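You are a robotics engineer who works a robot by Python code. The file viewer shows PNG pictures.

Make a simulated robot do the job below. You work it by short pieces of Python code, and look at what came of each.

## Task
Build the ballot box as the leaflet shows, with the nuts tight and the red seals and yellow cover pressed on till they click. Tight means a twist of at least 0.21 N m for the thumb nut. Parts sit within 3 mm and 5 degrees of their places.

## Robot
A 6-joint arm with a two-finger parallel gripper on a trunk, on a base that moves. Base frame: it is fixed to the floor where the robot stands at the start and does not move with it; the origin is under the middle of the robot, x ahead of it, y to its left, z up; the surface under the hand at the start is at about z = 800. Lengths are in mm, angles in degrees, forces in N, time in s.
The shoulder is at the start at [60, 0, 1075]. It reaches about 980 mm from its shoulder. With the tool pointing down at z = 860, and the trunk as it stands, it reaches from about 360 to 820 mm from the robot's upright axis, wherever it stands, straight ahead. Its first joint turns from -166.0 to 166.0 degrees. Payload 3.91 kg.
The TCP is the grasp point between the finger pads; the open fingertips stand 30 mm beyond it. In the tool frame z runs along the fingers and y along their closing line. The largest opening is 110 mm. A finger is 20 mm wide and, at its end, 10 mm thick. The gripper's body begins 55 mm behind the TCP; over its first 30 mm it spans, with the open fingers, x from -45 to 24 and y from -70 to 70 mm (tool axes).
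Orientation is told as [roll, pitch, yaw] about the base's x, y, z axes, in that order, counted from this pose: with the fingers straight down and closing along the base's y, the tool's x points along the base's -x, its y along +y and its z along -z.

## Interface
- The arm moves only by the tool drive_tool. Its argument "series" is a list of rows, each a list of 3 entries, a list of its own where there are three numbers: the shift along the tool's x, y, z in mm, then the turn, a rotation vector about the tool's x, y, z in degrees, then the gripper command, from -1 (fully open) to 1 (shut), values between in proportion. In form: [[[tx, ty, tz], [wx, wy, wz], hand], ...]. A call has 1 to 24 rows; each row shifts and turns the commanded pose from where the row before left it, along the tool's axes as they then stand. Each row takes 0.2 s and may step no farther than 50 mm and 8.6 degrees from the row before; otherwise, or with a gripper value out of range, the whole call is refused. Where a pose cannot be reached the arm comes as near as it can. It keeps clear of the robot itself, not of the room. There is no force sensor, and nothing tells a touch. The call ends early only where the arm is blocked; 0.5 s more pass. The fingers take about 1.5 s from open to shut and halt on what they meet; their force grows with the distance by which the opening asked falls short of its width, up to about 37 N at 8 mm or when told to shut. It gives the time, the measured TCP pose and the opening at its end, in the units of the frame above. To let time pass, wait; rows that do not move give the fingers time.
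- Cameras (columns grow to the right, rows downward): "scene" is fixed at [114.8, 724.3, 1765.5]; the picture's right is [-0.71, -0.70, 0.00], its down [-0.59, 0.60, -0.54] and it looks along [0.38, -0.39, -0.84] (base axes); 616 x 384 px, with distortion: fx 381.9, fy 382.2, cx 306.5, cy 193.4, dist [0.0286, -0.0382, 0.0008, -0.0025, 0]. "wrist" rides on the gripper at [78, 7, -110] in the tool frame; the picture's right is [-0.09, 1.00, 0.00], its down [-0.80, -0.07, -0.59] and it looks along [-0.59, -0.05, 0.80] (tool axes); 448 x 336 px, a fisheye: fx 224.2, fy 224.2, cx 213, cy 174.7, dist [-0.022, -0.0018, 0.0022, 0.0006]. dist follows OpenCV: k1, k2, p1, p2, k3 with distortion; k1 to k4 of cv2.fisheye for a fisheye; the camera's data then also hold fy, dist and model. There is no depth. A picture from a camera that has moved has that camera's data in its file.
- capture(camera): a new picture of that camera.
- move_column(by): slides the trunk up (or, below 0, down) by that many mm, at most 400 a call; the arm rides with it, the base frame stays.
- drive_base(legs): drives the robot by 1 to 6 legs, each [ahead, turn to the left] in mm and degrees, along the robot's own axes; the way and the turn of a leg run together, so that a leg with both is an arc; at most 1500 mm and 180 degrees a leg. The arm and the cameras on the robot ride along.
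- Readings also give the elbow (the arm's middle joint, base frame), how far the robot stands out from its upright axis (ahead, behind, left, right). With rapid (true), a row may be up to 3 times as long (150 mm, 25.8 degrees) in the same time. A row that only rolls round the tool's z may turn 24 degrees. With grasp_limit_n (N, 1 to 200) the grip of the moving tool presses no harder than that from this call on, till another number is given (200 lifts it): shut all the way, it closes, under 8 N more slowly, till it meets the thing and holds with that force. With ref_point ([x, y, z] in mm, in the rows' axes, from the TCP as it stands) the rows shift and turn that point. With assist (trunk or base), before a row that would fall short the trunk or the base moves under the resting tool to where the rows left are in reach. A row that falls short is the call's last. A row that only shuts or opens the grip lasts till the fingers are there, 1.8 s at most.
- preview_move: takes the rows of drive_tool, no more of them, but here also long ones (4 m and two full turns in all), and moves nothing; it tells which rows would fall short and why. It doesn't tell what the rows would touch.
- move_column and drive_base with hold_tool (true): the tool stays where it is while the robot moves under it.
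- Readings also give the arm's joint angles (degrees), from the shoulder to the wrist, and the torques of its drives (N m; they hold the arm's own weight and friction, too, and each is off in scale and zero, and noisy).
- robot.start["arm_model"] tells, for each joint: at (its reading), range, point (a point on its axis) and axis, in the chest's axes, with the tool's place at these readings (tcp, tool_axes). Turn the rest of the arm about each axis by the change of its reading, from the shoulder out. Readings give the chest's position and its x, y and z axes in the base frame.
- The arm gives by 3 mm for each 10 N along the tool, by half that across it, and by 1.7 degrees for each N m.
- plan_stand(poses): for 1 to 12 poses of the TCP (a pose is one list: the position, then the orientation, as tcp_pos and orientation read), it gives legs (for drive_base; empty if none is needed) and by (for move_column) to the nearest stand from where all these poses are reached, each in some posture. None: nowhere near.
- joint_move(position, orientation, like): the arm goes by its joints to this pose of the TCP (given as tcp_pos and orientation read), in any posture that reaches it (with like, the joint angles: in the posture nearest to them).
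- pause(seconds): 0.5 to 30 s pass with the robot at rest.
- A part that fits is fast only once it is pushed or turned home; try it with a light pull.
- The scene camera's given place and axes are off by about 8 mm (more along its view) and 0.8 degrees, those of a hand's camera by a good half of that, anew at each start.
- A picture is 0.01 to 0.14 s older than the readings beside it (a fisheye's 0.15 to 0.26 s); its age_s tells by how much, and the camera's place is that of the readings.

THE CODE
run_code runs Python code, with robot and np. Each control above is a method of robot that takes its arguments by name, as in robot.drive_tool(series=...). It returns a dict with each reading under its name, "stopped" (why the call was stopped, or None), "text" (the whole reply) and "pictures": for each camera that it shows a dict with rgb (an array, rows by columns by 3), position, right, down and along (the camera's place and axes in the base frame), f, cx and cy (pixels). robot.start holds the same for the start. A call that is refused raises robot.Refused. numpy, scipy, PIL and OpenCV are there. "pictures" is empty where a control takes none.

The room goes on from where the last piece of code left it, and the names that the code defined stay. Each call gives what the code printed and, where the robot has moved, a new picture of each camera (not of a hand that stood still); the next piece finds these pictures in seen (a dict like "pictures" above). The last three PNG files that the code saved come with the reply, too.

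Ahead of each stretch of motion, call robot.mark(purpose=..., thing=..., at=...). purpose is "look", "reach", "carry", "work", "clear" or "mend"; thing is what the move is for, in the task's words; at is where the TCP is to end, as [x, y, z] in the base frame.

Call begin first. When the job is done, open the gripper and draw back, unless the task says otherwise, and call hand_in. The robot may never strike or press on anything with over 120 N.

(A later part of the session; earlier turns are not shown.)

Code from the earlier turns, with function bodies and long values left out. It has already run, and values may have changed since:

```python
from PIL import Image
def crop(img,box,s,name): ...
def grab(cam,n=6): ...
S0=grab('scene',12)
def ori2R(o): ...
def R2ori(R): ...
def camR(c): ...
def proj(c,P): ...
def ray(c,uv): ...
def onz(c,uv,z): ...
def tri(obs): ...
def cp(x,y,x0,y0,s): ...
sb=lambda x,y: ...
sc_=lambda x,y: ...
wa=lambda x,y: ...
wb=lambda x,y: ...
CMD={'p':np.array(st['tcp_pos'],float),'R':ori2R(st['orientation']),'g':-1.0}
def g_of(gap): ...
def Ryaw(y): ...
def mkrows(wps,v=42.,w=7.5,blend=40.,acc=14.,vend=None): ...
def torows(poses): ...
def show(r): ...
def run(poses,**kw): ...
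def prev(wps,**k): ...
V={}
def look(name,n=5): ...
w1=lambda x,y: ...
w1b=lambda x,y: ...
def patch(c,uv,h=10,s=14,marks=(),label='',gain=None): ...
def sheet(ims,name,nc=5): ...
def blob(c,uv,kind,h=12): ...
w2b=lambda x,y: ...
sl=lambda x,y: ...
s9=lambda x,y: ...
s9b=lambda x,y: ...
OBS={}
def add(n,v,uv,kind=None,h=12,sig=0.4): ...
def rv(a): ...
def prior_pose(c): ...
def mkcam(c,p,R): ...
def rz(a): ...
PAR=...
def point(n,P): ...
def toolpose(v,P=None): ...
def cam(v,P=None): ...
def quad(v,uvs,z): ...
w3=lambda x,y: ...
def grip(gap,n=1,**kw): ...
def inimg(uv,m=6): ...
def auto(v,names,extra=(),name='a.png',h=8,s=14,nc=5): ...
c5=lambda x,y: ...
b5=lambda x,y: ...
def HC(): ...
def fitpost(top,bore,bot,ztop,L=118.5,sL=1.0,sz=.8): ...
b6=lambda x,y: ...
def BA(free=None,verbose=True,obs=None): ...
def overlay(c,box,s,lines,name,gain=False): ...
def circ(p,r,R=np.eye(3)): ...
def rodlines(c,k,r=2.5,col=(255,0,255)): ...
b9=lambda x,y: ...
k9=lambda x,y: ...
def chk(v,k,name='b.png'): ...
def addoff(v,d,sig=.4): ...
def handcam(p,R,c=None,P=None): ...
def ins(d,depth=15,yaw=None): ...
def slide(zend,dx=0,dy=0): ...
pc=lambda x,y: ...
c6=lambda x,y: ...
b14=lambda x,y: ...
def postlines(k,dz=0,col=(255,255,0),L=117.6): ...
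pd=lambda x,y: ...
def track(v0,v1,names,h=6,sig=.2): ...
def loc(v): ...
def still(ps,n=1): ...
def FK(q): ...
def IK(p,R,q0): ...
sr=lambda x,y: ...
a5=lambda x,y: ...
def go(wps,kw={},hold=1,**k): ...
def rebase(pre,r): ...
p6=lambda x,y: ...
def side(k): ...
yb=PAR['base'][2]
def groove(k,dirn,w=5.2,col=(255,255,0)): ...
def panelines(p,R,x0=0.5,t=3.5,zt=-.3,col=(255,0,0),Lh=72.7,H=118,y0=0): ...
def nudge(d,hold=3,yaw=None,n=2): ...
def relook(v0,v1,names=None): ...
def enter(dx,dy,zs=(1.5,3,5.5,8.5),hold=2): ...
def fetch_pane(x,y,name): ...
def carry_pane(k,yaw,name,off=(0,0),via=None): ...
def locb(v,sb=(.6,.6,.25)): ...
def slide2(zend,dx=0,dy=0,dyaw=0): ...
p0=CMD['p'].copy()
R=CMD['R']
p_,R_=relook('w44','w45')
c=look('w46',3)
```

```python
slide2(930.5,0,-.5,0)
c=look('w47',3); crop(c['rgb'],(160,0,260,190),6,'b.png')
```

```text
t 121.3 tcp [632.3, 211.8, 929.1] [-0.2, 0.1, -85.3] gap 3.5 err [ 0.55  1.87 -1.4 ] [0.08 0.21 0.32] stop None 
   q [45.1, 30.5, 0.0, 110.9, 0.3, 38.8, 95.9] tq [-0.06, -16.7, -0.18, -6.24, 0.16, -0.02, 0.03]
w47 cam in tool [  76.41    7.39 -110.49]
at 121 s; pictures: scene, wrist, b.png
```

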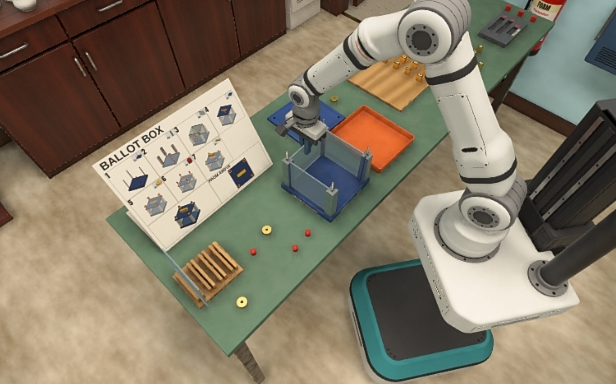

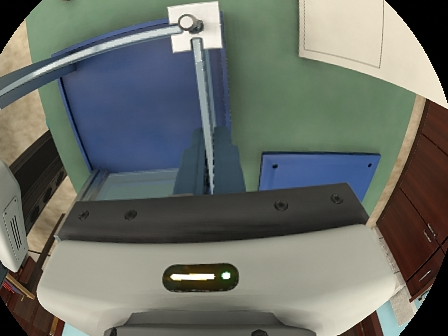

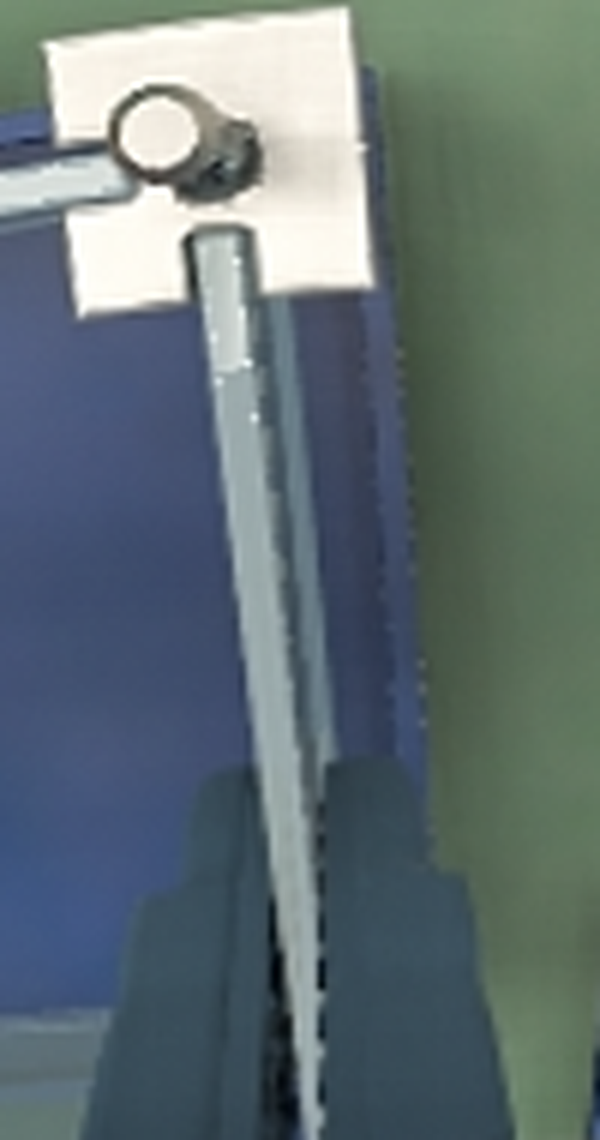

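```python
fetch_pane(572.6,690.5,'w48')
```

```text
t 122.3 tcp [632.7, 209.9, 929.6] [-0.2, 0.2, -85.3] gap 18.3 err [ 0.95 -0.03 -0.9 ] [0.18 0.22 0.32] stop None 
   q [45.1, 30.6, 0.0, 111.0, 0.3, 38.6, 95.8] tq [-0.58, -19.16, -0.08, -6.96, -0.06, 0.03, 0.06]
t 127.2 tcp [572.2, 691.4, 924.4] [0.2, 0.4, 0.8] gap 18.3 err [-0.4  0.9 -0.6] [0.2 0.4 0.3] stop None 
   q [2.7, 58.9, 0.0, 55.7, 0.5, 65.5, 52.3] tq [0.08, -28.25, -0.06, -9.69, 0.01, 0.16, 0.0]
t 128.2 tcp [573.2, 690.7, 924.7] [0.2, 0.4, 0.7] gap 3.4 err [ 0.6  0.2 -0.3] [0.2 0.4 0.2] stop None 
   q [2.7, 58.8, 0.0, 55.8, 0.5, 65.4, 52.3] tq [0.17, -29.01, -0.47, -9.03, 0.04, 0.08, 0.0]
w48 cam in tool [  77.9     6.02 -109.24]
seal1 out
cost 30.6410651666219 217
v_w48 [ 0.1   0.3  -0.36  0.02  0.03  0.08] +- [0.76 0.81 0.95 0.13 0.14 0.17]
{}
[573.1  690.63 924.15] [0.19 0.31 0.68] [572.6 690.5 925. ]
at 128 s; pictures: scene, wrist, b.png, a.png
```

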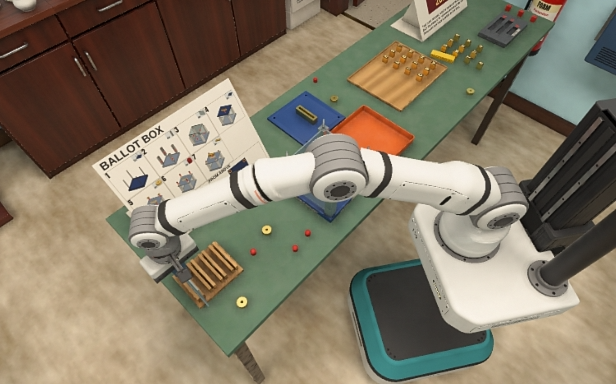

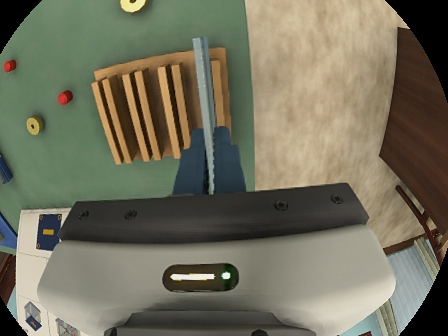

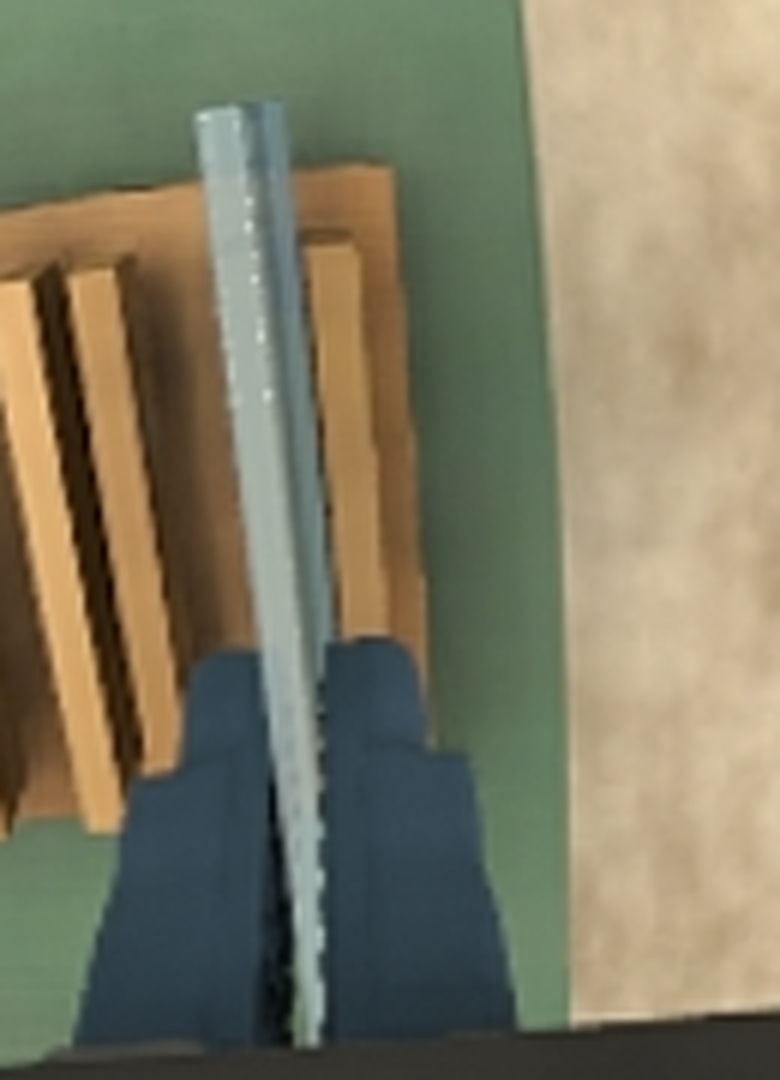

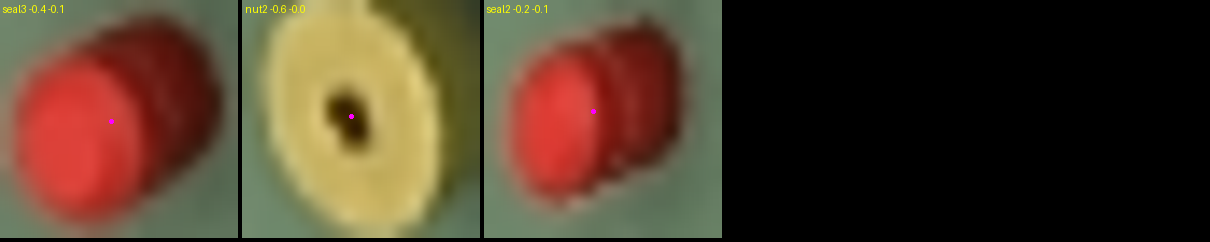

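```python
carry_pane('N',yb-90,'w49',off=(-.5,0),via=[((520,440,1108),-45)])
auto('w49',['lidNL','lidFL'],['NLtop','FLtop','FRtop','leafBR'])
```

```text
t 133.3 tcp [472.6, 199.0, 1054.7] [-0.1, 0.1, -85.5] gap 3.7 err [ 0.09  2.16 -1.8 ] [ 0.09  0.11 -0.03] stop None 
   q [42.2, -0.7, 0.0, 131.8, 0.1, 48.9, 99.0] tq [-0.05, -9.45, -0.28, -8.19, 0.07, 0.11, 0.02]
w49 cam in tool [  76.58    9.33 -111.08]
at 133 s; pictures: scene, wrist, a.png
```

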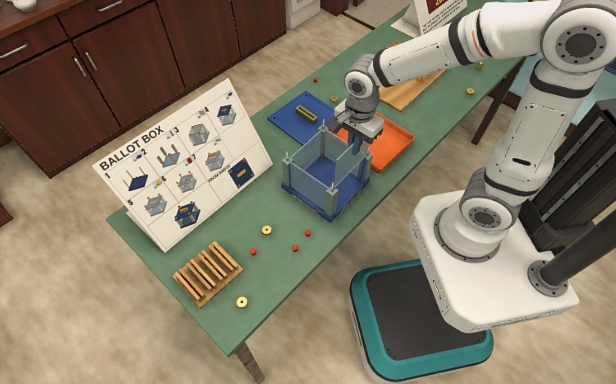

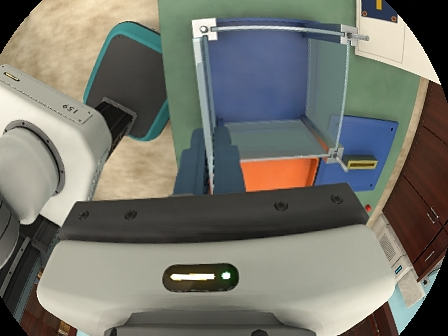

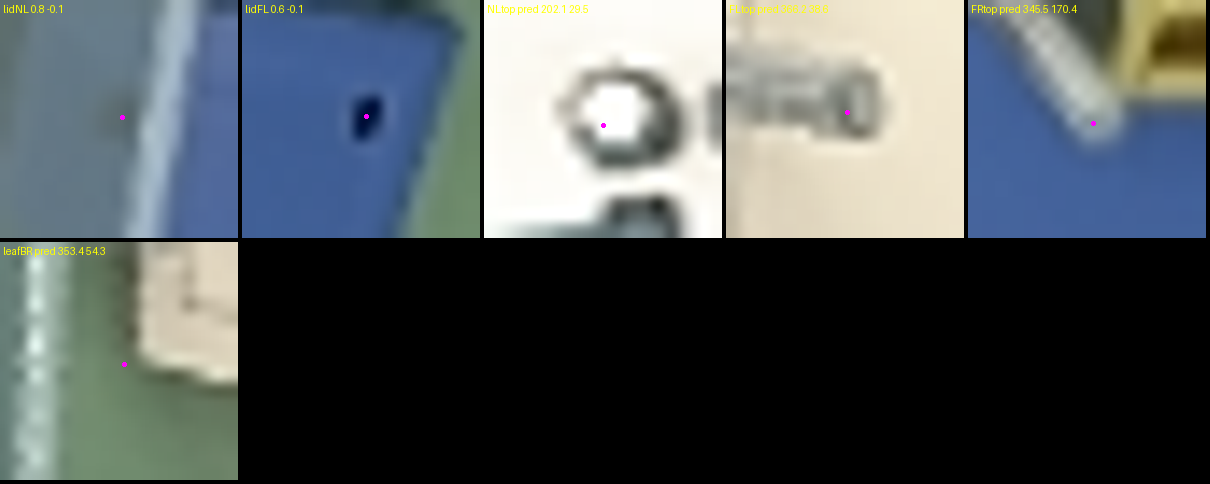

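```python
OBS[('lidNL','w49')]=(OBS[('lidNL','w49')][0],.6)
addoff('w49',{'NLtop':(.75,-.95)},.15); addoff('w49',{'FLtop':(1.0,-.45),'FRtop':(.45,-.1)},.3); addoff('w49',{'leafBR':(.9,-.3)},.4)
p_,R_=locb('w49'); print('bottom',p_+R_@[0,0,117.2],side('N'))
overlay(cam('w49'),(186,12,226,52),24,groove('NL',-90)+panelines(p_,R_,0,zt=-1)+[(circ(point('NLtop',PAR),2),(255,0,255))],'a.png');
```

```text
cost 31.30061432049338 234
v_w49 [-0.59 -0.64 -0.4  -0.05  0.09 -0.  ] +- [0.59 0.62 0.5  0.12 0.1  0.12]
base [552.58 203.13   4.42  79.98  79.98 813.05 968.59] +- [0.49 0.48 0.14 0.   0.   0.   0.  ]
{}
tool [ 472.78  197.2  1055.29] [ -0.14   0.01 -85.52] cmd [ 472.51  196.84 1056.5 ]
bottom [472.49 197.19 938.09] [472.84 196.97 968.59]
at 133 s; pictures: a.png
```

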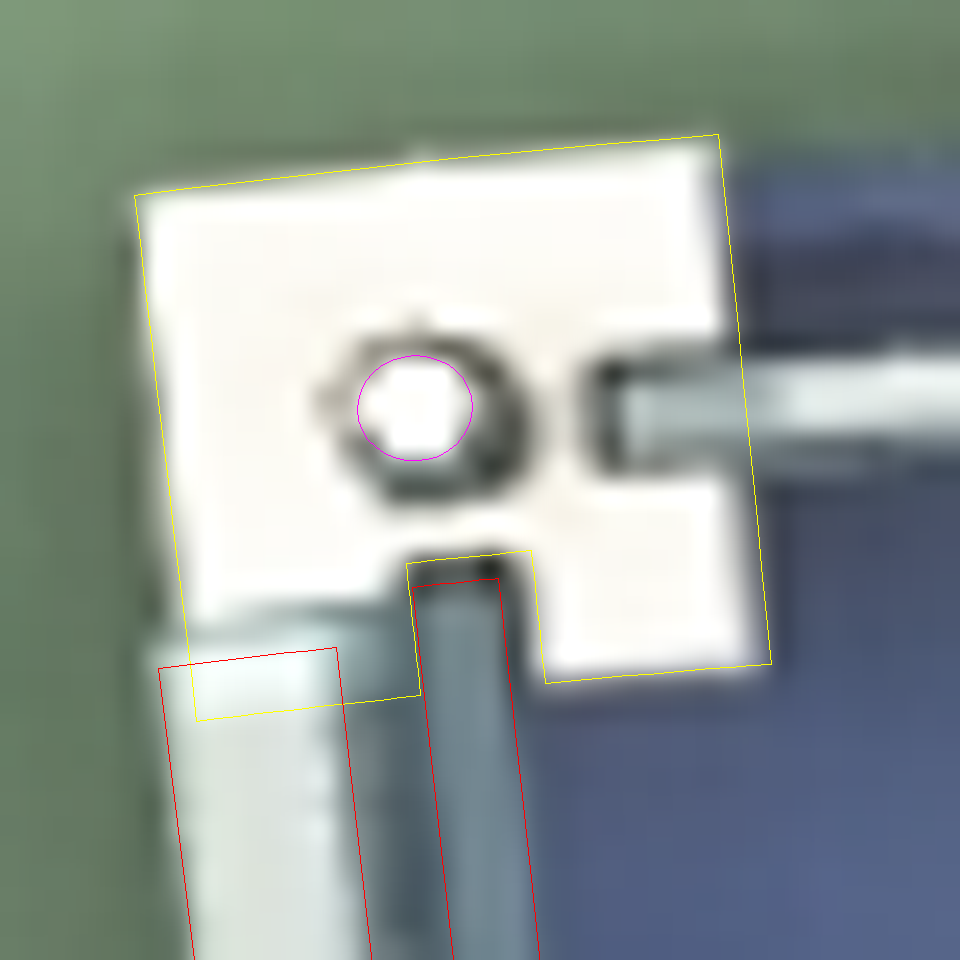

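```python
nudge((.15,0,-4.8),hold=2)
p_,R_=relook('w49','w50'); print('bottom',p_+R_@[-.4,0,117.2],side('N'))
overlay(cam('w50'),(186,12,226,52),24,groove('NL',-90)+panelines(p_,R_,-.3,zt=-1),'a.png');
```

```text
t 134.2 tcp [473.0, 197.5, 1050.3] [-0.1, 0.1, -85.4] gap 3.7 err [ 0.34  0.66 -1.4 ] [0.09 0.11 0.07] stop None 
   q [42.2, -0.3, 0.0, 132.1, 0.1, 48.2, 99.0] tq [0.0, -9.54, -0.39, -8.74, 0.02, 0.08, 0.04]
w50 cam in tool [  77.65    7.14 -110.38]
lidNL [ 0.72 -0.48]; lidFL [ 0.18 -0.04]; NLtop [-0.12 -0.04]; FLtop [-0.09 -0.15]; FRtop [-0.47 -0.48]; leafBR [ 0.08 -0.17]; 
cost 38.71022523460147 235
v_w50 [ 0.42  0.09  1.   -0.15  0.22 -0.  ] +- [0.23 0.21 0.43 0.09 0.08 0.06]
{('lidNL', 'w50'): [-0.7, 0.1]}
tool [ 473.3   197.22 1051.92] [ -0.3   -0.08 -85.46] cmd [ 472.66  196.84 1051.7 ]
bottom [472.73 196.6  934.72] [472.84 196.97 968.59]
at 134 s; pictures: scene, wrist, a.png
```

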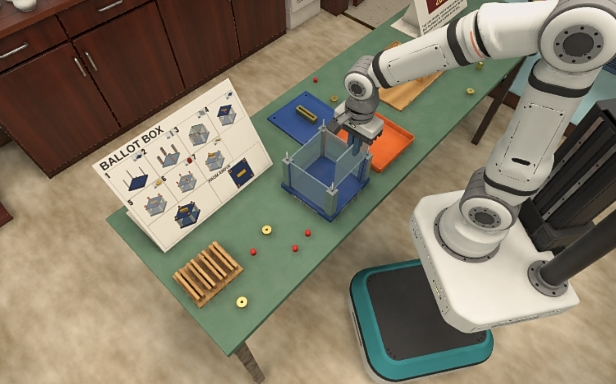

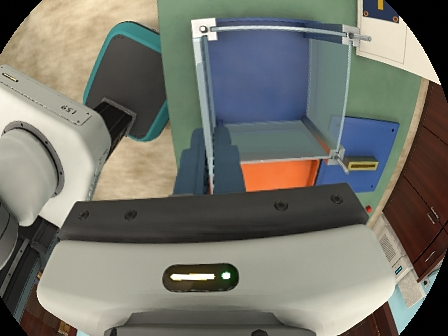

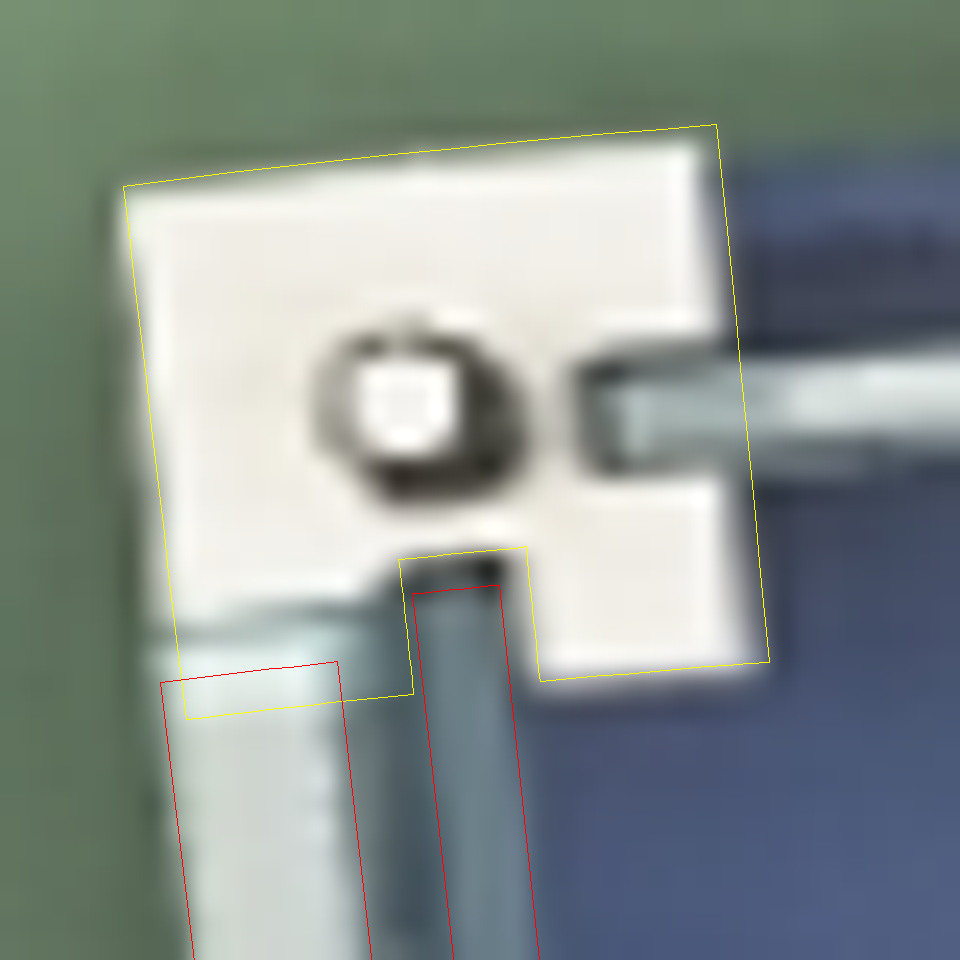

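```python
enter(-.2,0,zs=(1.5,3,5,7))
c=look('w51',3); crop(c['rgb'],(186,12,226,52),16,'a.png')
```

```text
t 135.6 tcp [472.3, 198.8, 1045.3] [-0.1, 0.1, -85.5] gap 3.7 err [-0.16  1.96  0.6 ] [ 0.09  0.11 -0.03] stop None 
   q [42.3, 0.3, 0.0, 132.7, 0.1, 47.0, 99.0] tq [-0.36, -8.49, -0.24, -8.12, -0.04, 0.06, 0.04]
w51 cam in tool [  76.39    9.22 -108.78]
at 136 s; pictures: scene, wrist, a.png
```

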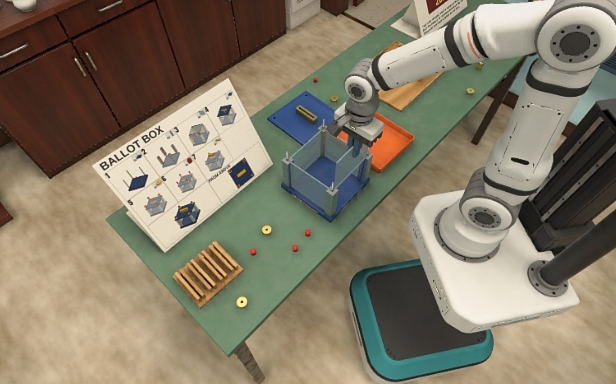

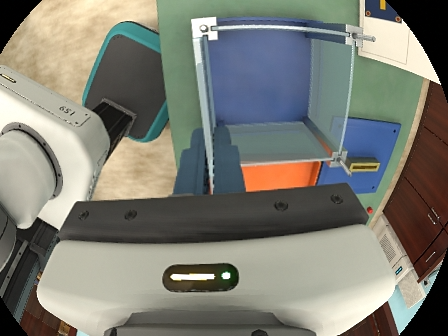

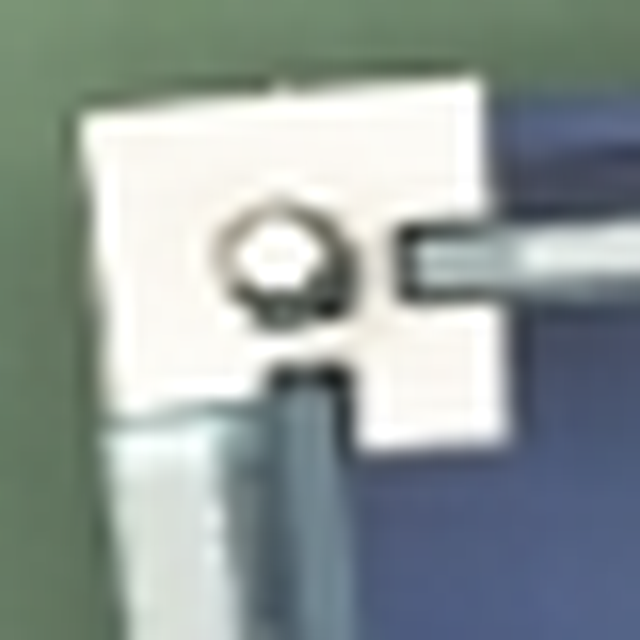

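```python
prev([((CMD['p'][0],CMD['p'][1],930),None)])
slide2(930.3,0,0,0)
c=look('w52',3); crop(c['rgb'],(160,0,260,190),6,'b.png')
```

```text
every row is in reach
t 138.5 tcp [472.7, 198.1, 929.9] [-0.3, 0.1, -85.4] gap 3.7 err [ 0.24  1.26 -0.4 ] [0.08 0.31 0.07] stop None 
   q [42.3, 15.1, 0.0, 138.9, 0.3, 26.3, 98.6] tq [0.28, -11.74, -0.02, -5.45, 0.1, 0.21, -0.02]
w52 cam in tool [  77.85    8.08 -110.31]
at 139 s; pictures: scene, wrist, b.png
```

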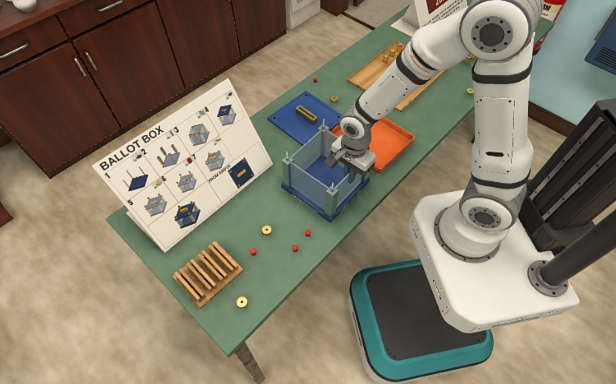

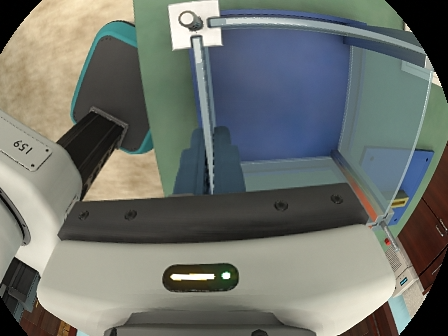

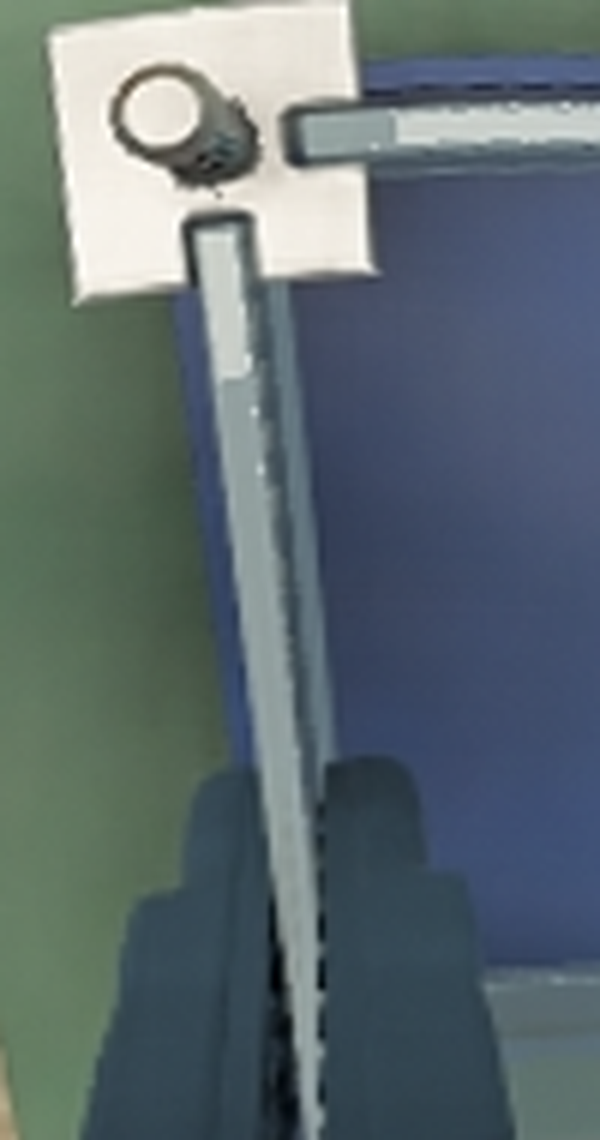

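```python
crop(V['w9']['rgb'],(70,120,130,200),12,'a.png'); crop(V['w42']['rgb'],(265,145,335,190),14,'b.png')
L=PAR['lid']
for a,b in [((688,538),(246,357)),((750,527),(268,376)),((832,780),(210,463)),((775,782),(190,447))]:
    P_,e=tri([(cam('w5'),c5(*a)),(cam('w14'),w2b(*b))]); print(P_,rz(-L[2])@(P_-[L[0],L[1],L[3]]),e)
def boxlines(c0,yaw,a,b,z0,z1,col=(255,0,255)):
    R=rz(yaw); cs=[np.r_[c0[:2],0]+R@np.array(q) for q in [(a,b,0),(a,-b,0),(-a,-b,0),(-a,b,0),(a,b,0)]]
    return [([q+[0,0,z0] for q in cs],col),([q+[0,0,z1] for q in cs],col)]+[([q+[0,0,z0],q+[0,0,z1]],col) for q in cs[:4]]
```

```text
[750.39  35.77 830.15] [-44.54  -7.63  25.58] [array([ 0.25, -0.76]), array([-0.83,  0.53])]
[751.83  54.16 825.81] [-42.79  10.73  21.24] [array([ 0.11, -0.33]), array([-0.36,  0.23])]
[837.68  55.07 828.2 ] [43.05 10.26 23.63] [array([ 0.03, -0.09]), array([-0.09,  0.06])]
[834.96  37.23 832.28] [40.05 -7.53 27.71] [array([ 0.05, -0.13]), array([-0.14,  0.09])]
at 139 s; pictures: a.png, b.png
```

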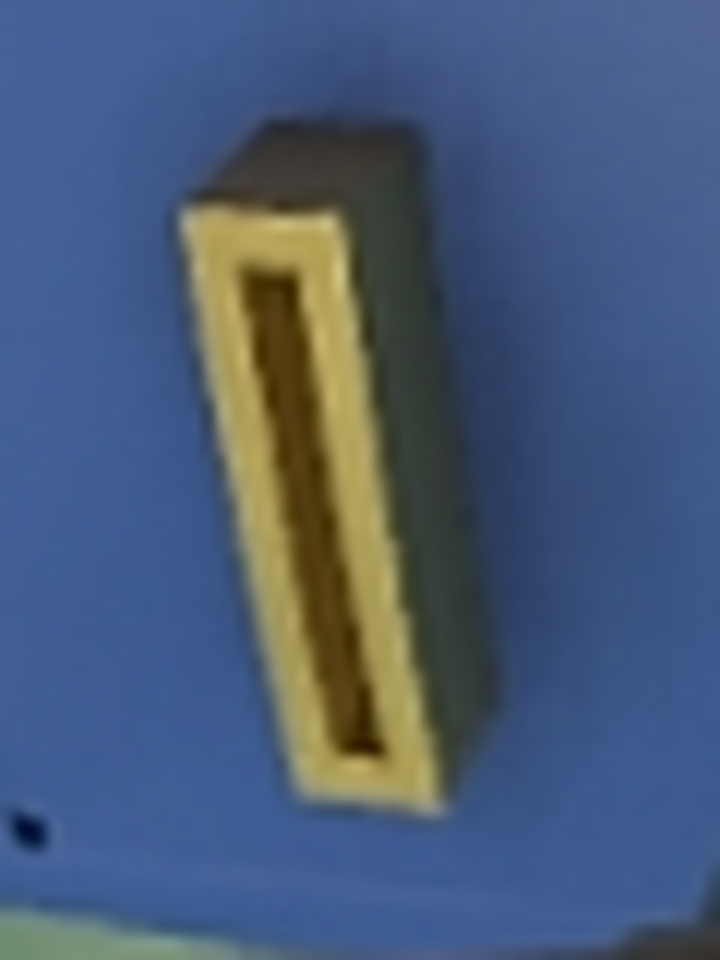

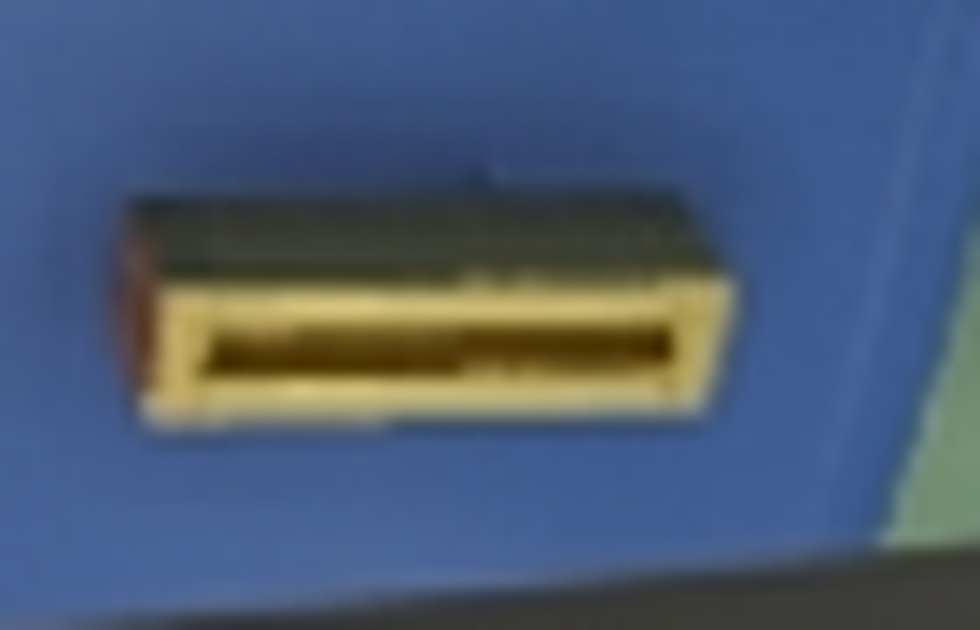

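```python
k1=lambda x,y:cp(x,y,70,120,12); k2=lambda x,y:cp(x,y,265,145,14)
for a,b in [((180,207),(143,425)),((345,208),(162,285)),((448,815),(738,275)),((297,797),(705,417))]:
    P_,e=tri([(cam('w9'),k1(*a)),(cam('w42'),k2(*b))]); print(P_,rz(-L[2])@(P_-[L[0],L[1],L[3]]),e)
```

```text
[750.12  34.82 831.98] [-44.82  -8.58  27.41] [array([-0.13,  0.09]), array([-0.04, -0.11])]
[750.71  55.01 828.08] [-43.9   11.6   23.51] [array([-0.01,  0.01]), array([-0.01, -0.01])]
[837.35  56.75 828.75] [42.76 11.94 24.18] [array([ 0.14, -0.1 ]), array([0.05, 0.13])]
[837.02  34.33 830.66] [ 42.06 -10.47  26.09] [array([-0.26,  0.18]), array([-0.07, -0.25])]
at 139 s; pictures: none, as the robot has not moved
```

```python
p=CMD['p'].copy()
robot.mark(purpose='clear',thing='pane',at=[p[0],p[1],1000])
grip(20)
robot.mark(purpose='reach',thing='lid',at=[795,44,839])
go([((p[0],p[1],1000),None,20),((535,165,1090),1,44)],blend=25,acc=12,hold=2)
c=look('w53'); c['vs']=np.array([1.5,1.5,1.5,.15,.15,.3]); crop(c['rgb'],(120,20,360,200),5.5,'b.png')
auto('w53',['seal1','seal2','seal3','nut1','nut2','lidNR'],['NLtop','NRtop','FLtop','FRtop','leafBR','nut3'])
```

```text
t 139.3 tcp [472.4, 197.9, 929.6] [-0.3, 0.1, -85.4] gap 20.2 err [-0.06  1.06 -0.7 ] [0.08 0.31 0.07] stop None 
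   q [42.4, 15.1, 0.0, 138.9, 0.3, 26.3, 98.6] tq [0.02, -11.84, -0.27, -5.62, -0.07, 0.1, 0.05]
t 143.3 tcp [534.4, 165.9, 1090.0] [0.1, 0.2, 1.2] gap 44.1 err [-0.6  0.9  0. ] [0.1 0.2 0.2] stop None 
   q [48.9, 4.0, 0.0, 120.2, 0.0, 56.0, 5.7] tq [-0.33, -11.13, -0.04, -8.62, -0.03, 0.04, 0.1]
w53 cam in tool [  76.83    8.39 -109.42]
at 143 s; pictures: scene, wrist, b.png, a.png
```

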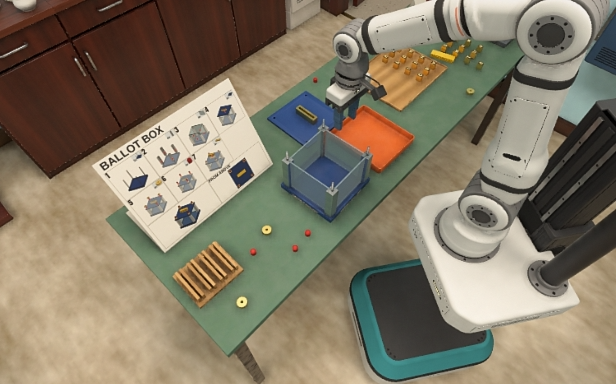

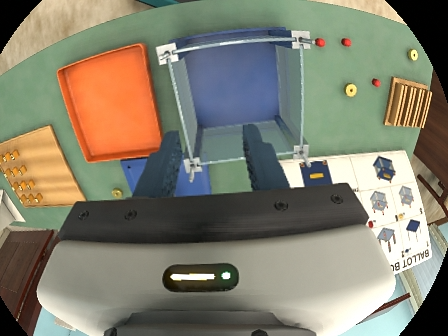

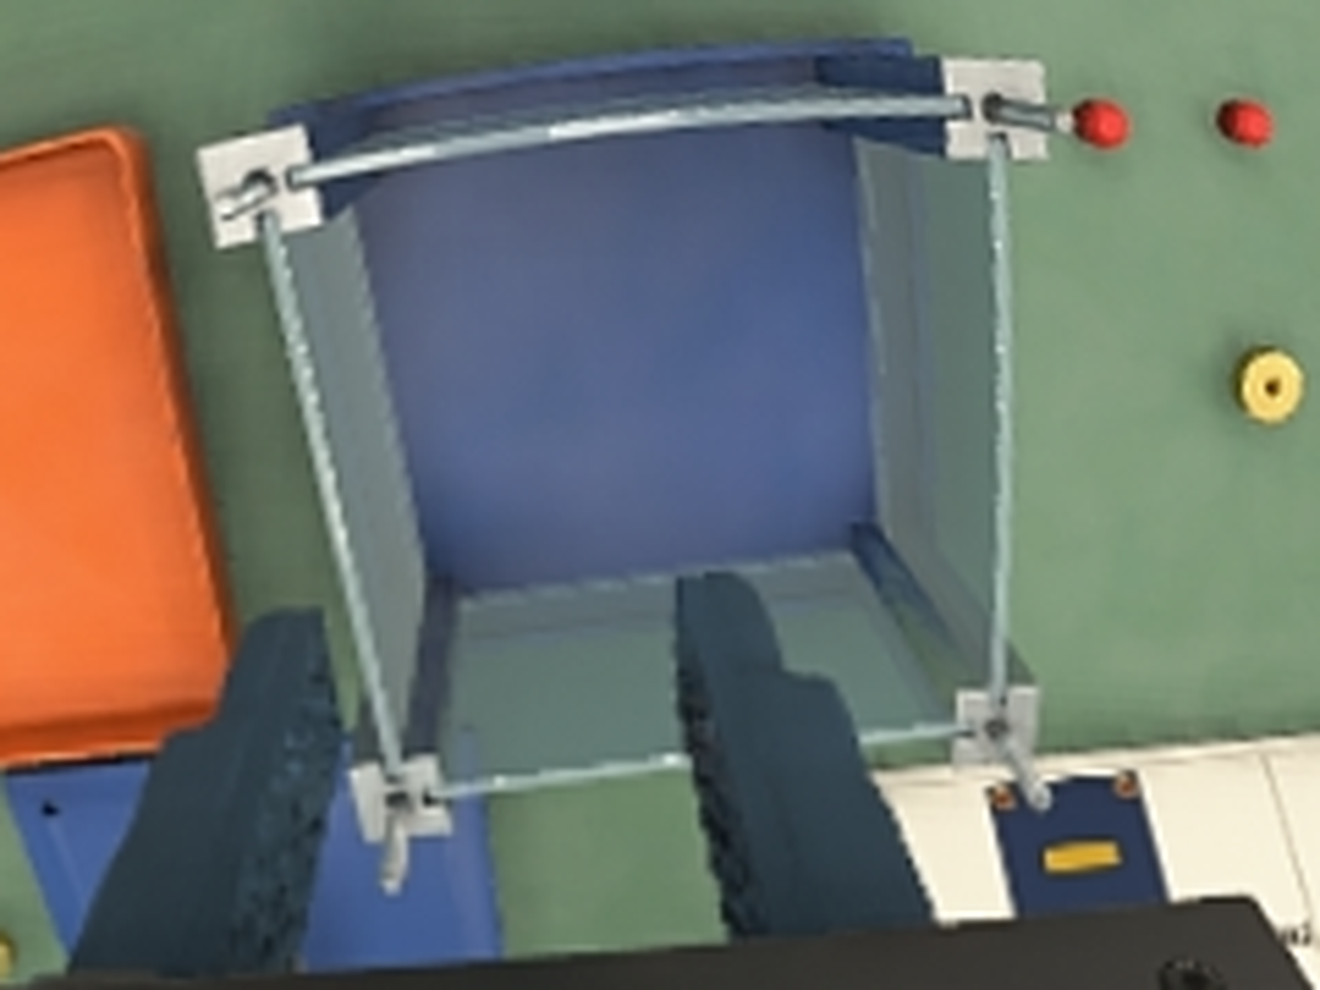

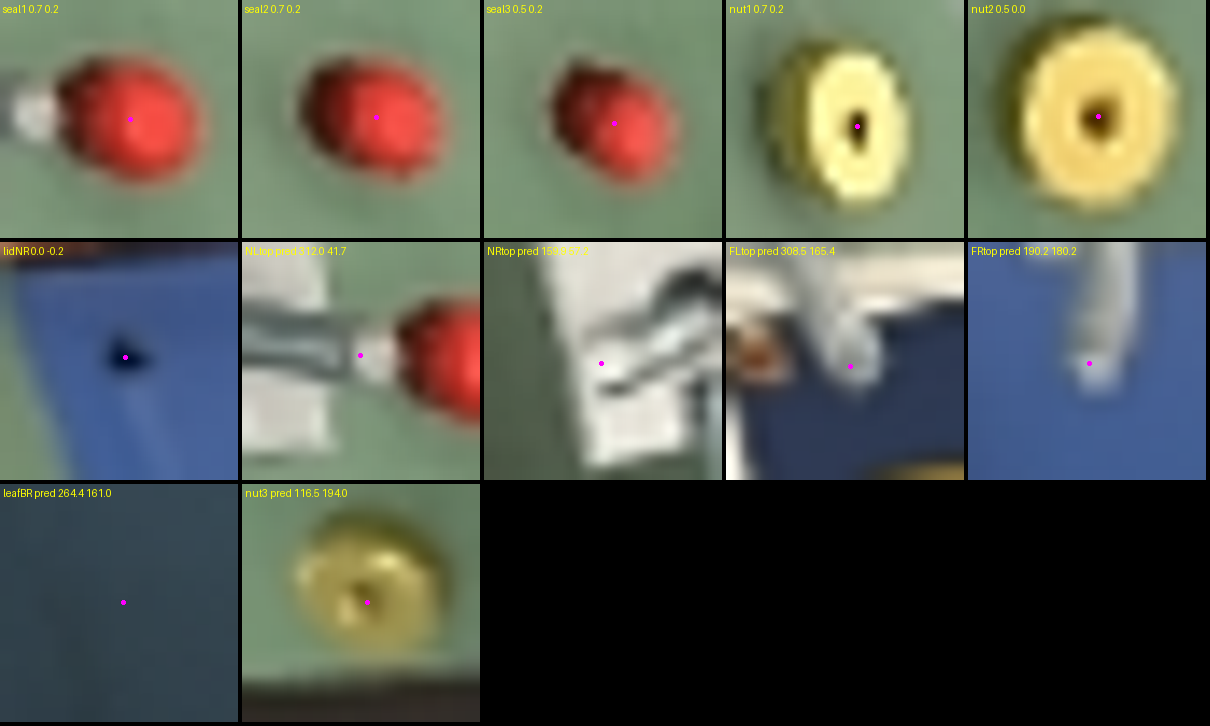

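```python
import time
addoff('w53',{'NLtop':(1.1,.1),'NRtop':(.25,.15),'FLtop':(.55,0),'FRtop':(.45,.65)},.25); addoff('w53',{'nut3':(-.1,-.2)},.4)
for v in ['w33','w38','w43','w44','w45','w50','w31','w36','w41','w48']:
    for k in [k for k in OBS if k[1]==v]: del OBS[k]
    PAR.pop('v_'+v,None)
t0=time.time(); BA(verbose=['he','base','lid','zz','intr','v_w53','v_w49','v_w42','v_w37','v_w32']); print(time.time()-t0)
L=PAR['lid']
go([((760,60,1000),1,44),((L[0],L[1]-.5,960),L[2],44),((L[0],L[1]-.5,880),L[2],42)],blend=35,acc=12,hold=2)
c=look('w54'); c['vs']=np.array([1.5,1.5,1.5,.15,.15,.3]); crop(c['rgb'],(80,0,360,200),4.5,'b.png')
auto('w54',['lidNR','lidNL'],['nut3','leafBR','FRtop'])
```

```text
cost 72.66802357788902 579
he [-3.06  1.21 -1.95 -0.27 -0.03  0.23] +- [0.38 0.21 1.78 0.14 0.11 0.12]
base [553.03 203.21   4.53  79.94  79.99 813.45 968.75] +- [0.29 0.24 0.08 0.09 0.09 1.89 1.8 ]
lid [794.75  44.17   0.92 804.92] +- [0.47 0.44 0.1  1.89]
zz [804.84 810.5 ] +- [1.88 1.9 ]
intr [ 0.19  1.08 -0.34 -0.2 ] +- [0.33 0.6  0.43 0.09]
v_w32 [-0.22 -0.29 -0.68 -0.04  0.03  0.08] +- [0.33 0.31 0.37 0.06 0.08 0.07]
v_w37 [ 1.3  -0.08 -0.78  0.07  0.05 -0.09] +- [0.32 0.3  0.43 0.07 0.08 0.07]
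v_w42 [ 0.43  0.02 -0.29 -0.12 -0.02  0.05] +- [0.38 0.49 0.44 0.12 0.09 0.09]
v_w49 [-0.15 -0.62 -0.36 -0.06  0.09  0.05] +- [0.39 0.45 0.56 0.11 0.1  0.09]
v_w53 [ 0.32 -0.46 -0.94 -0.04 -0.03  0.06] +- [0.36 0.33 0.4  0.06 0.08 0.07]
{('FRfoot', 'S0'): [-0.2, 0.9], ('NLfoot', 'w2'): [-0.2, 0.6], ('FLtop', 'w11'): [0.1, -0.6]}
20.89515519142151
t 146.8 tcp [795.7, 44.4, 877.4] [0.3, 0.3, 1.1] gap 41.9 err [ 0.95  0.73 -2.6 ] [0.29 0.31 0.18] stop None 
   q [62.3, 53.3, 0.0, 75.5, 0.2, 51.5, -7.8] tq [-0.61, -25.68, -0.2, -8.31, -0.03, 0.13, 0.04]
w54 cam in tool [  77.96    7.16 -108.56]
at 147 s; pictures: scene, wrist, b.png, a.png
```

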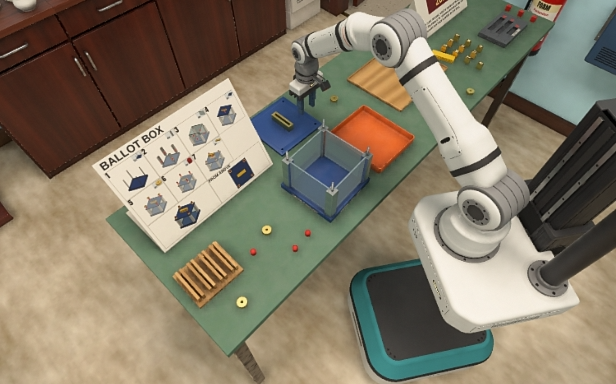

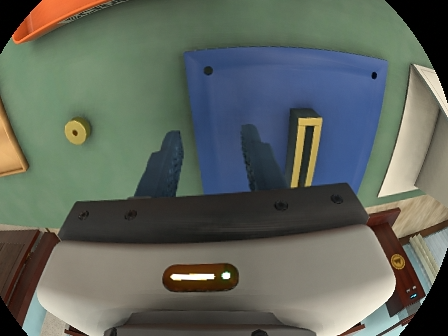

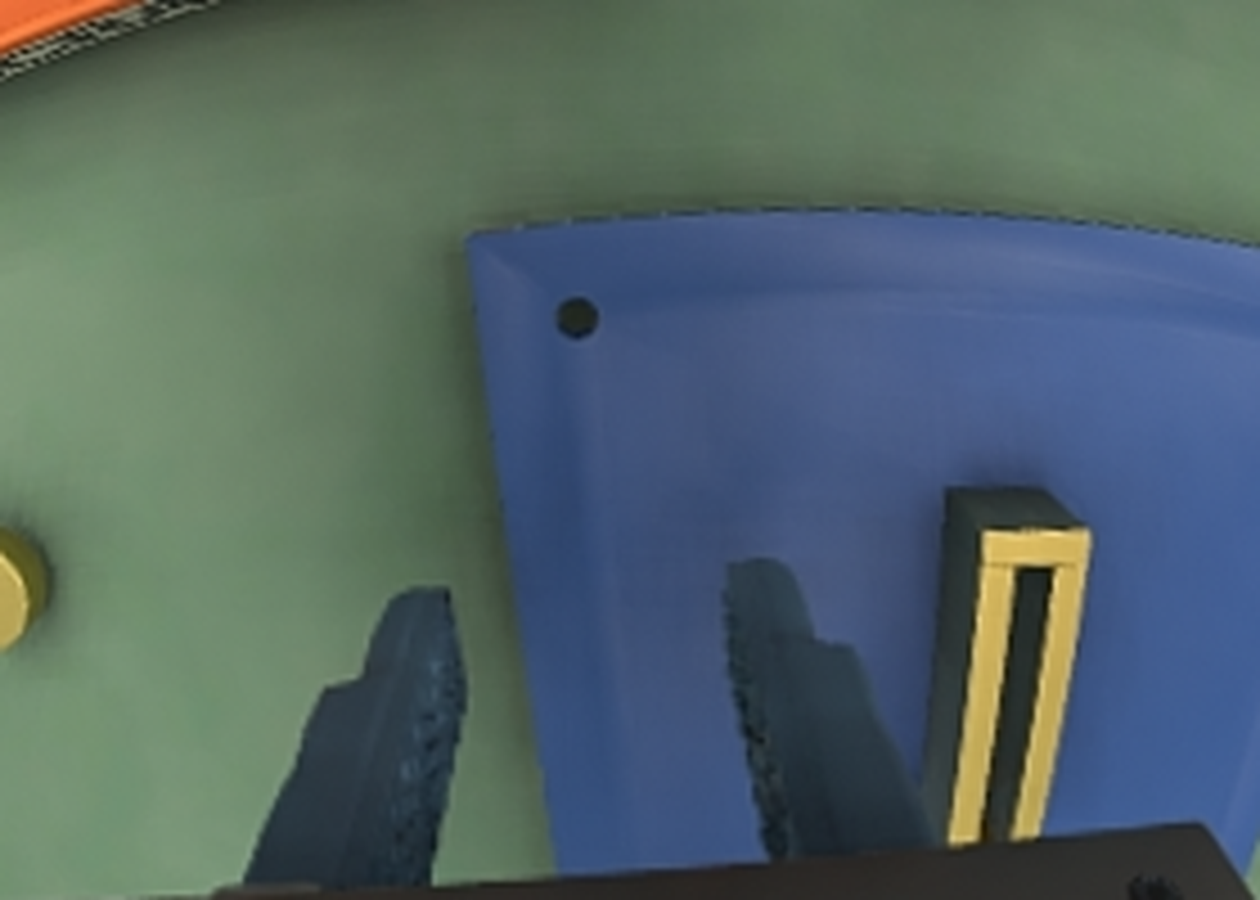

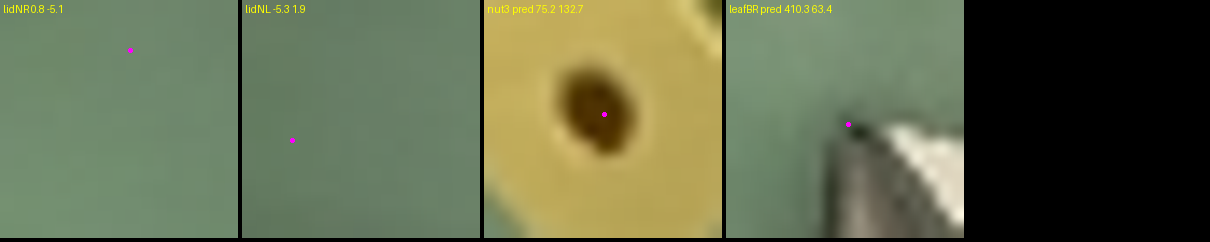

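```python
del OBS[('lidNR','w54')],OBS[('lidNL','w54')]
S4=grab('scene',8); V['S4']=S4
d=np.abs(S4['fl']/S4['fl'].mean()-S0['fl']/S0['fl'].mean()).sum(2)
Image.fromarray(np.clip(d*300,0,255).astype(np.uint8)).resize((1232,768)).save('a.png')
crop(S4['rgb'],(230,70,400,230),7,'b.png')
addoff('w54',{'nut3':(-.55,-.25)},.25); loc('w54'); C=cam('w54')
h1=onz(C,blob(V['w54'],(208,70.5),'dark',7),804.9); h2=onz(C,blob(V['w54'],(374,75),'dark',6),804.9)
dv=h2-h1; ya=np.degrees(np.arctan2(dv[1],dv[0]))-90; cL=(h1+h2)/2+rz(ya)@[80,0,0]; print(h1,h2,np.linalg.norm(dv),ya,cL)
print(onz(C,[cp(x,y,80,0,4.5) for x,y in [(982,530),(1091,527)]],829.5))
print(onz(cam('w9'),[w2b(0,0)],800), onz(C,[(410.5,64),(378,196),(418,189)],800))
```

```text
cost 27.717585820897508 177
v_w54 [ 0.37  0.41 -0.18  0.01 -0.    0.03] +- [0.78 0.97 1.17 0.15 0.15 0.27]
{}
[751.86  45.09 804.9 ] [749.2  206.22 804.9 ] 161.15688492897198 0.9450216209882143 [830.52 126.97 804.9 ]
[[787.51 114.52 829.5 ]
 [786.79 136.72 829.5 ]]
[ 522.74 -161.45  800.  ] [[727.46 267.83 800.  ]
 [918.2  278.28 800.  ]
 [917.72 382.55 800.  ]]
at 147 s; pictures: a.png, b.png
```

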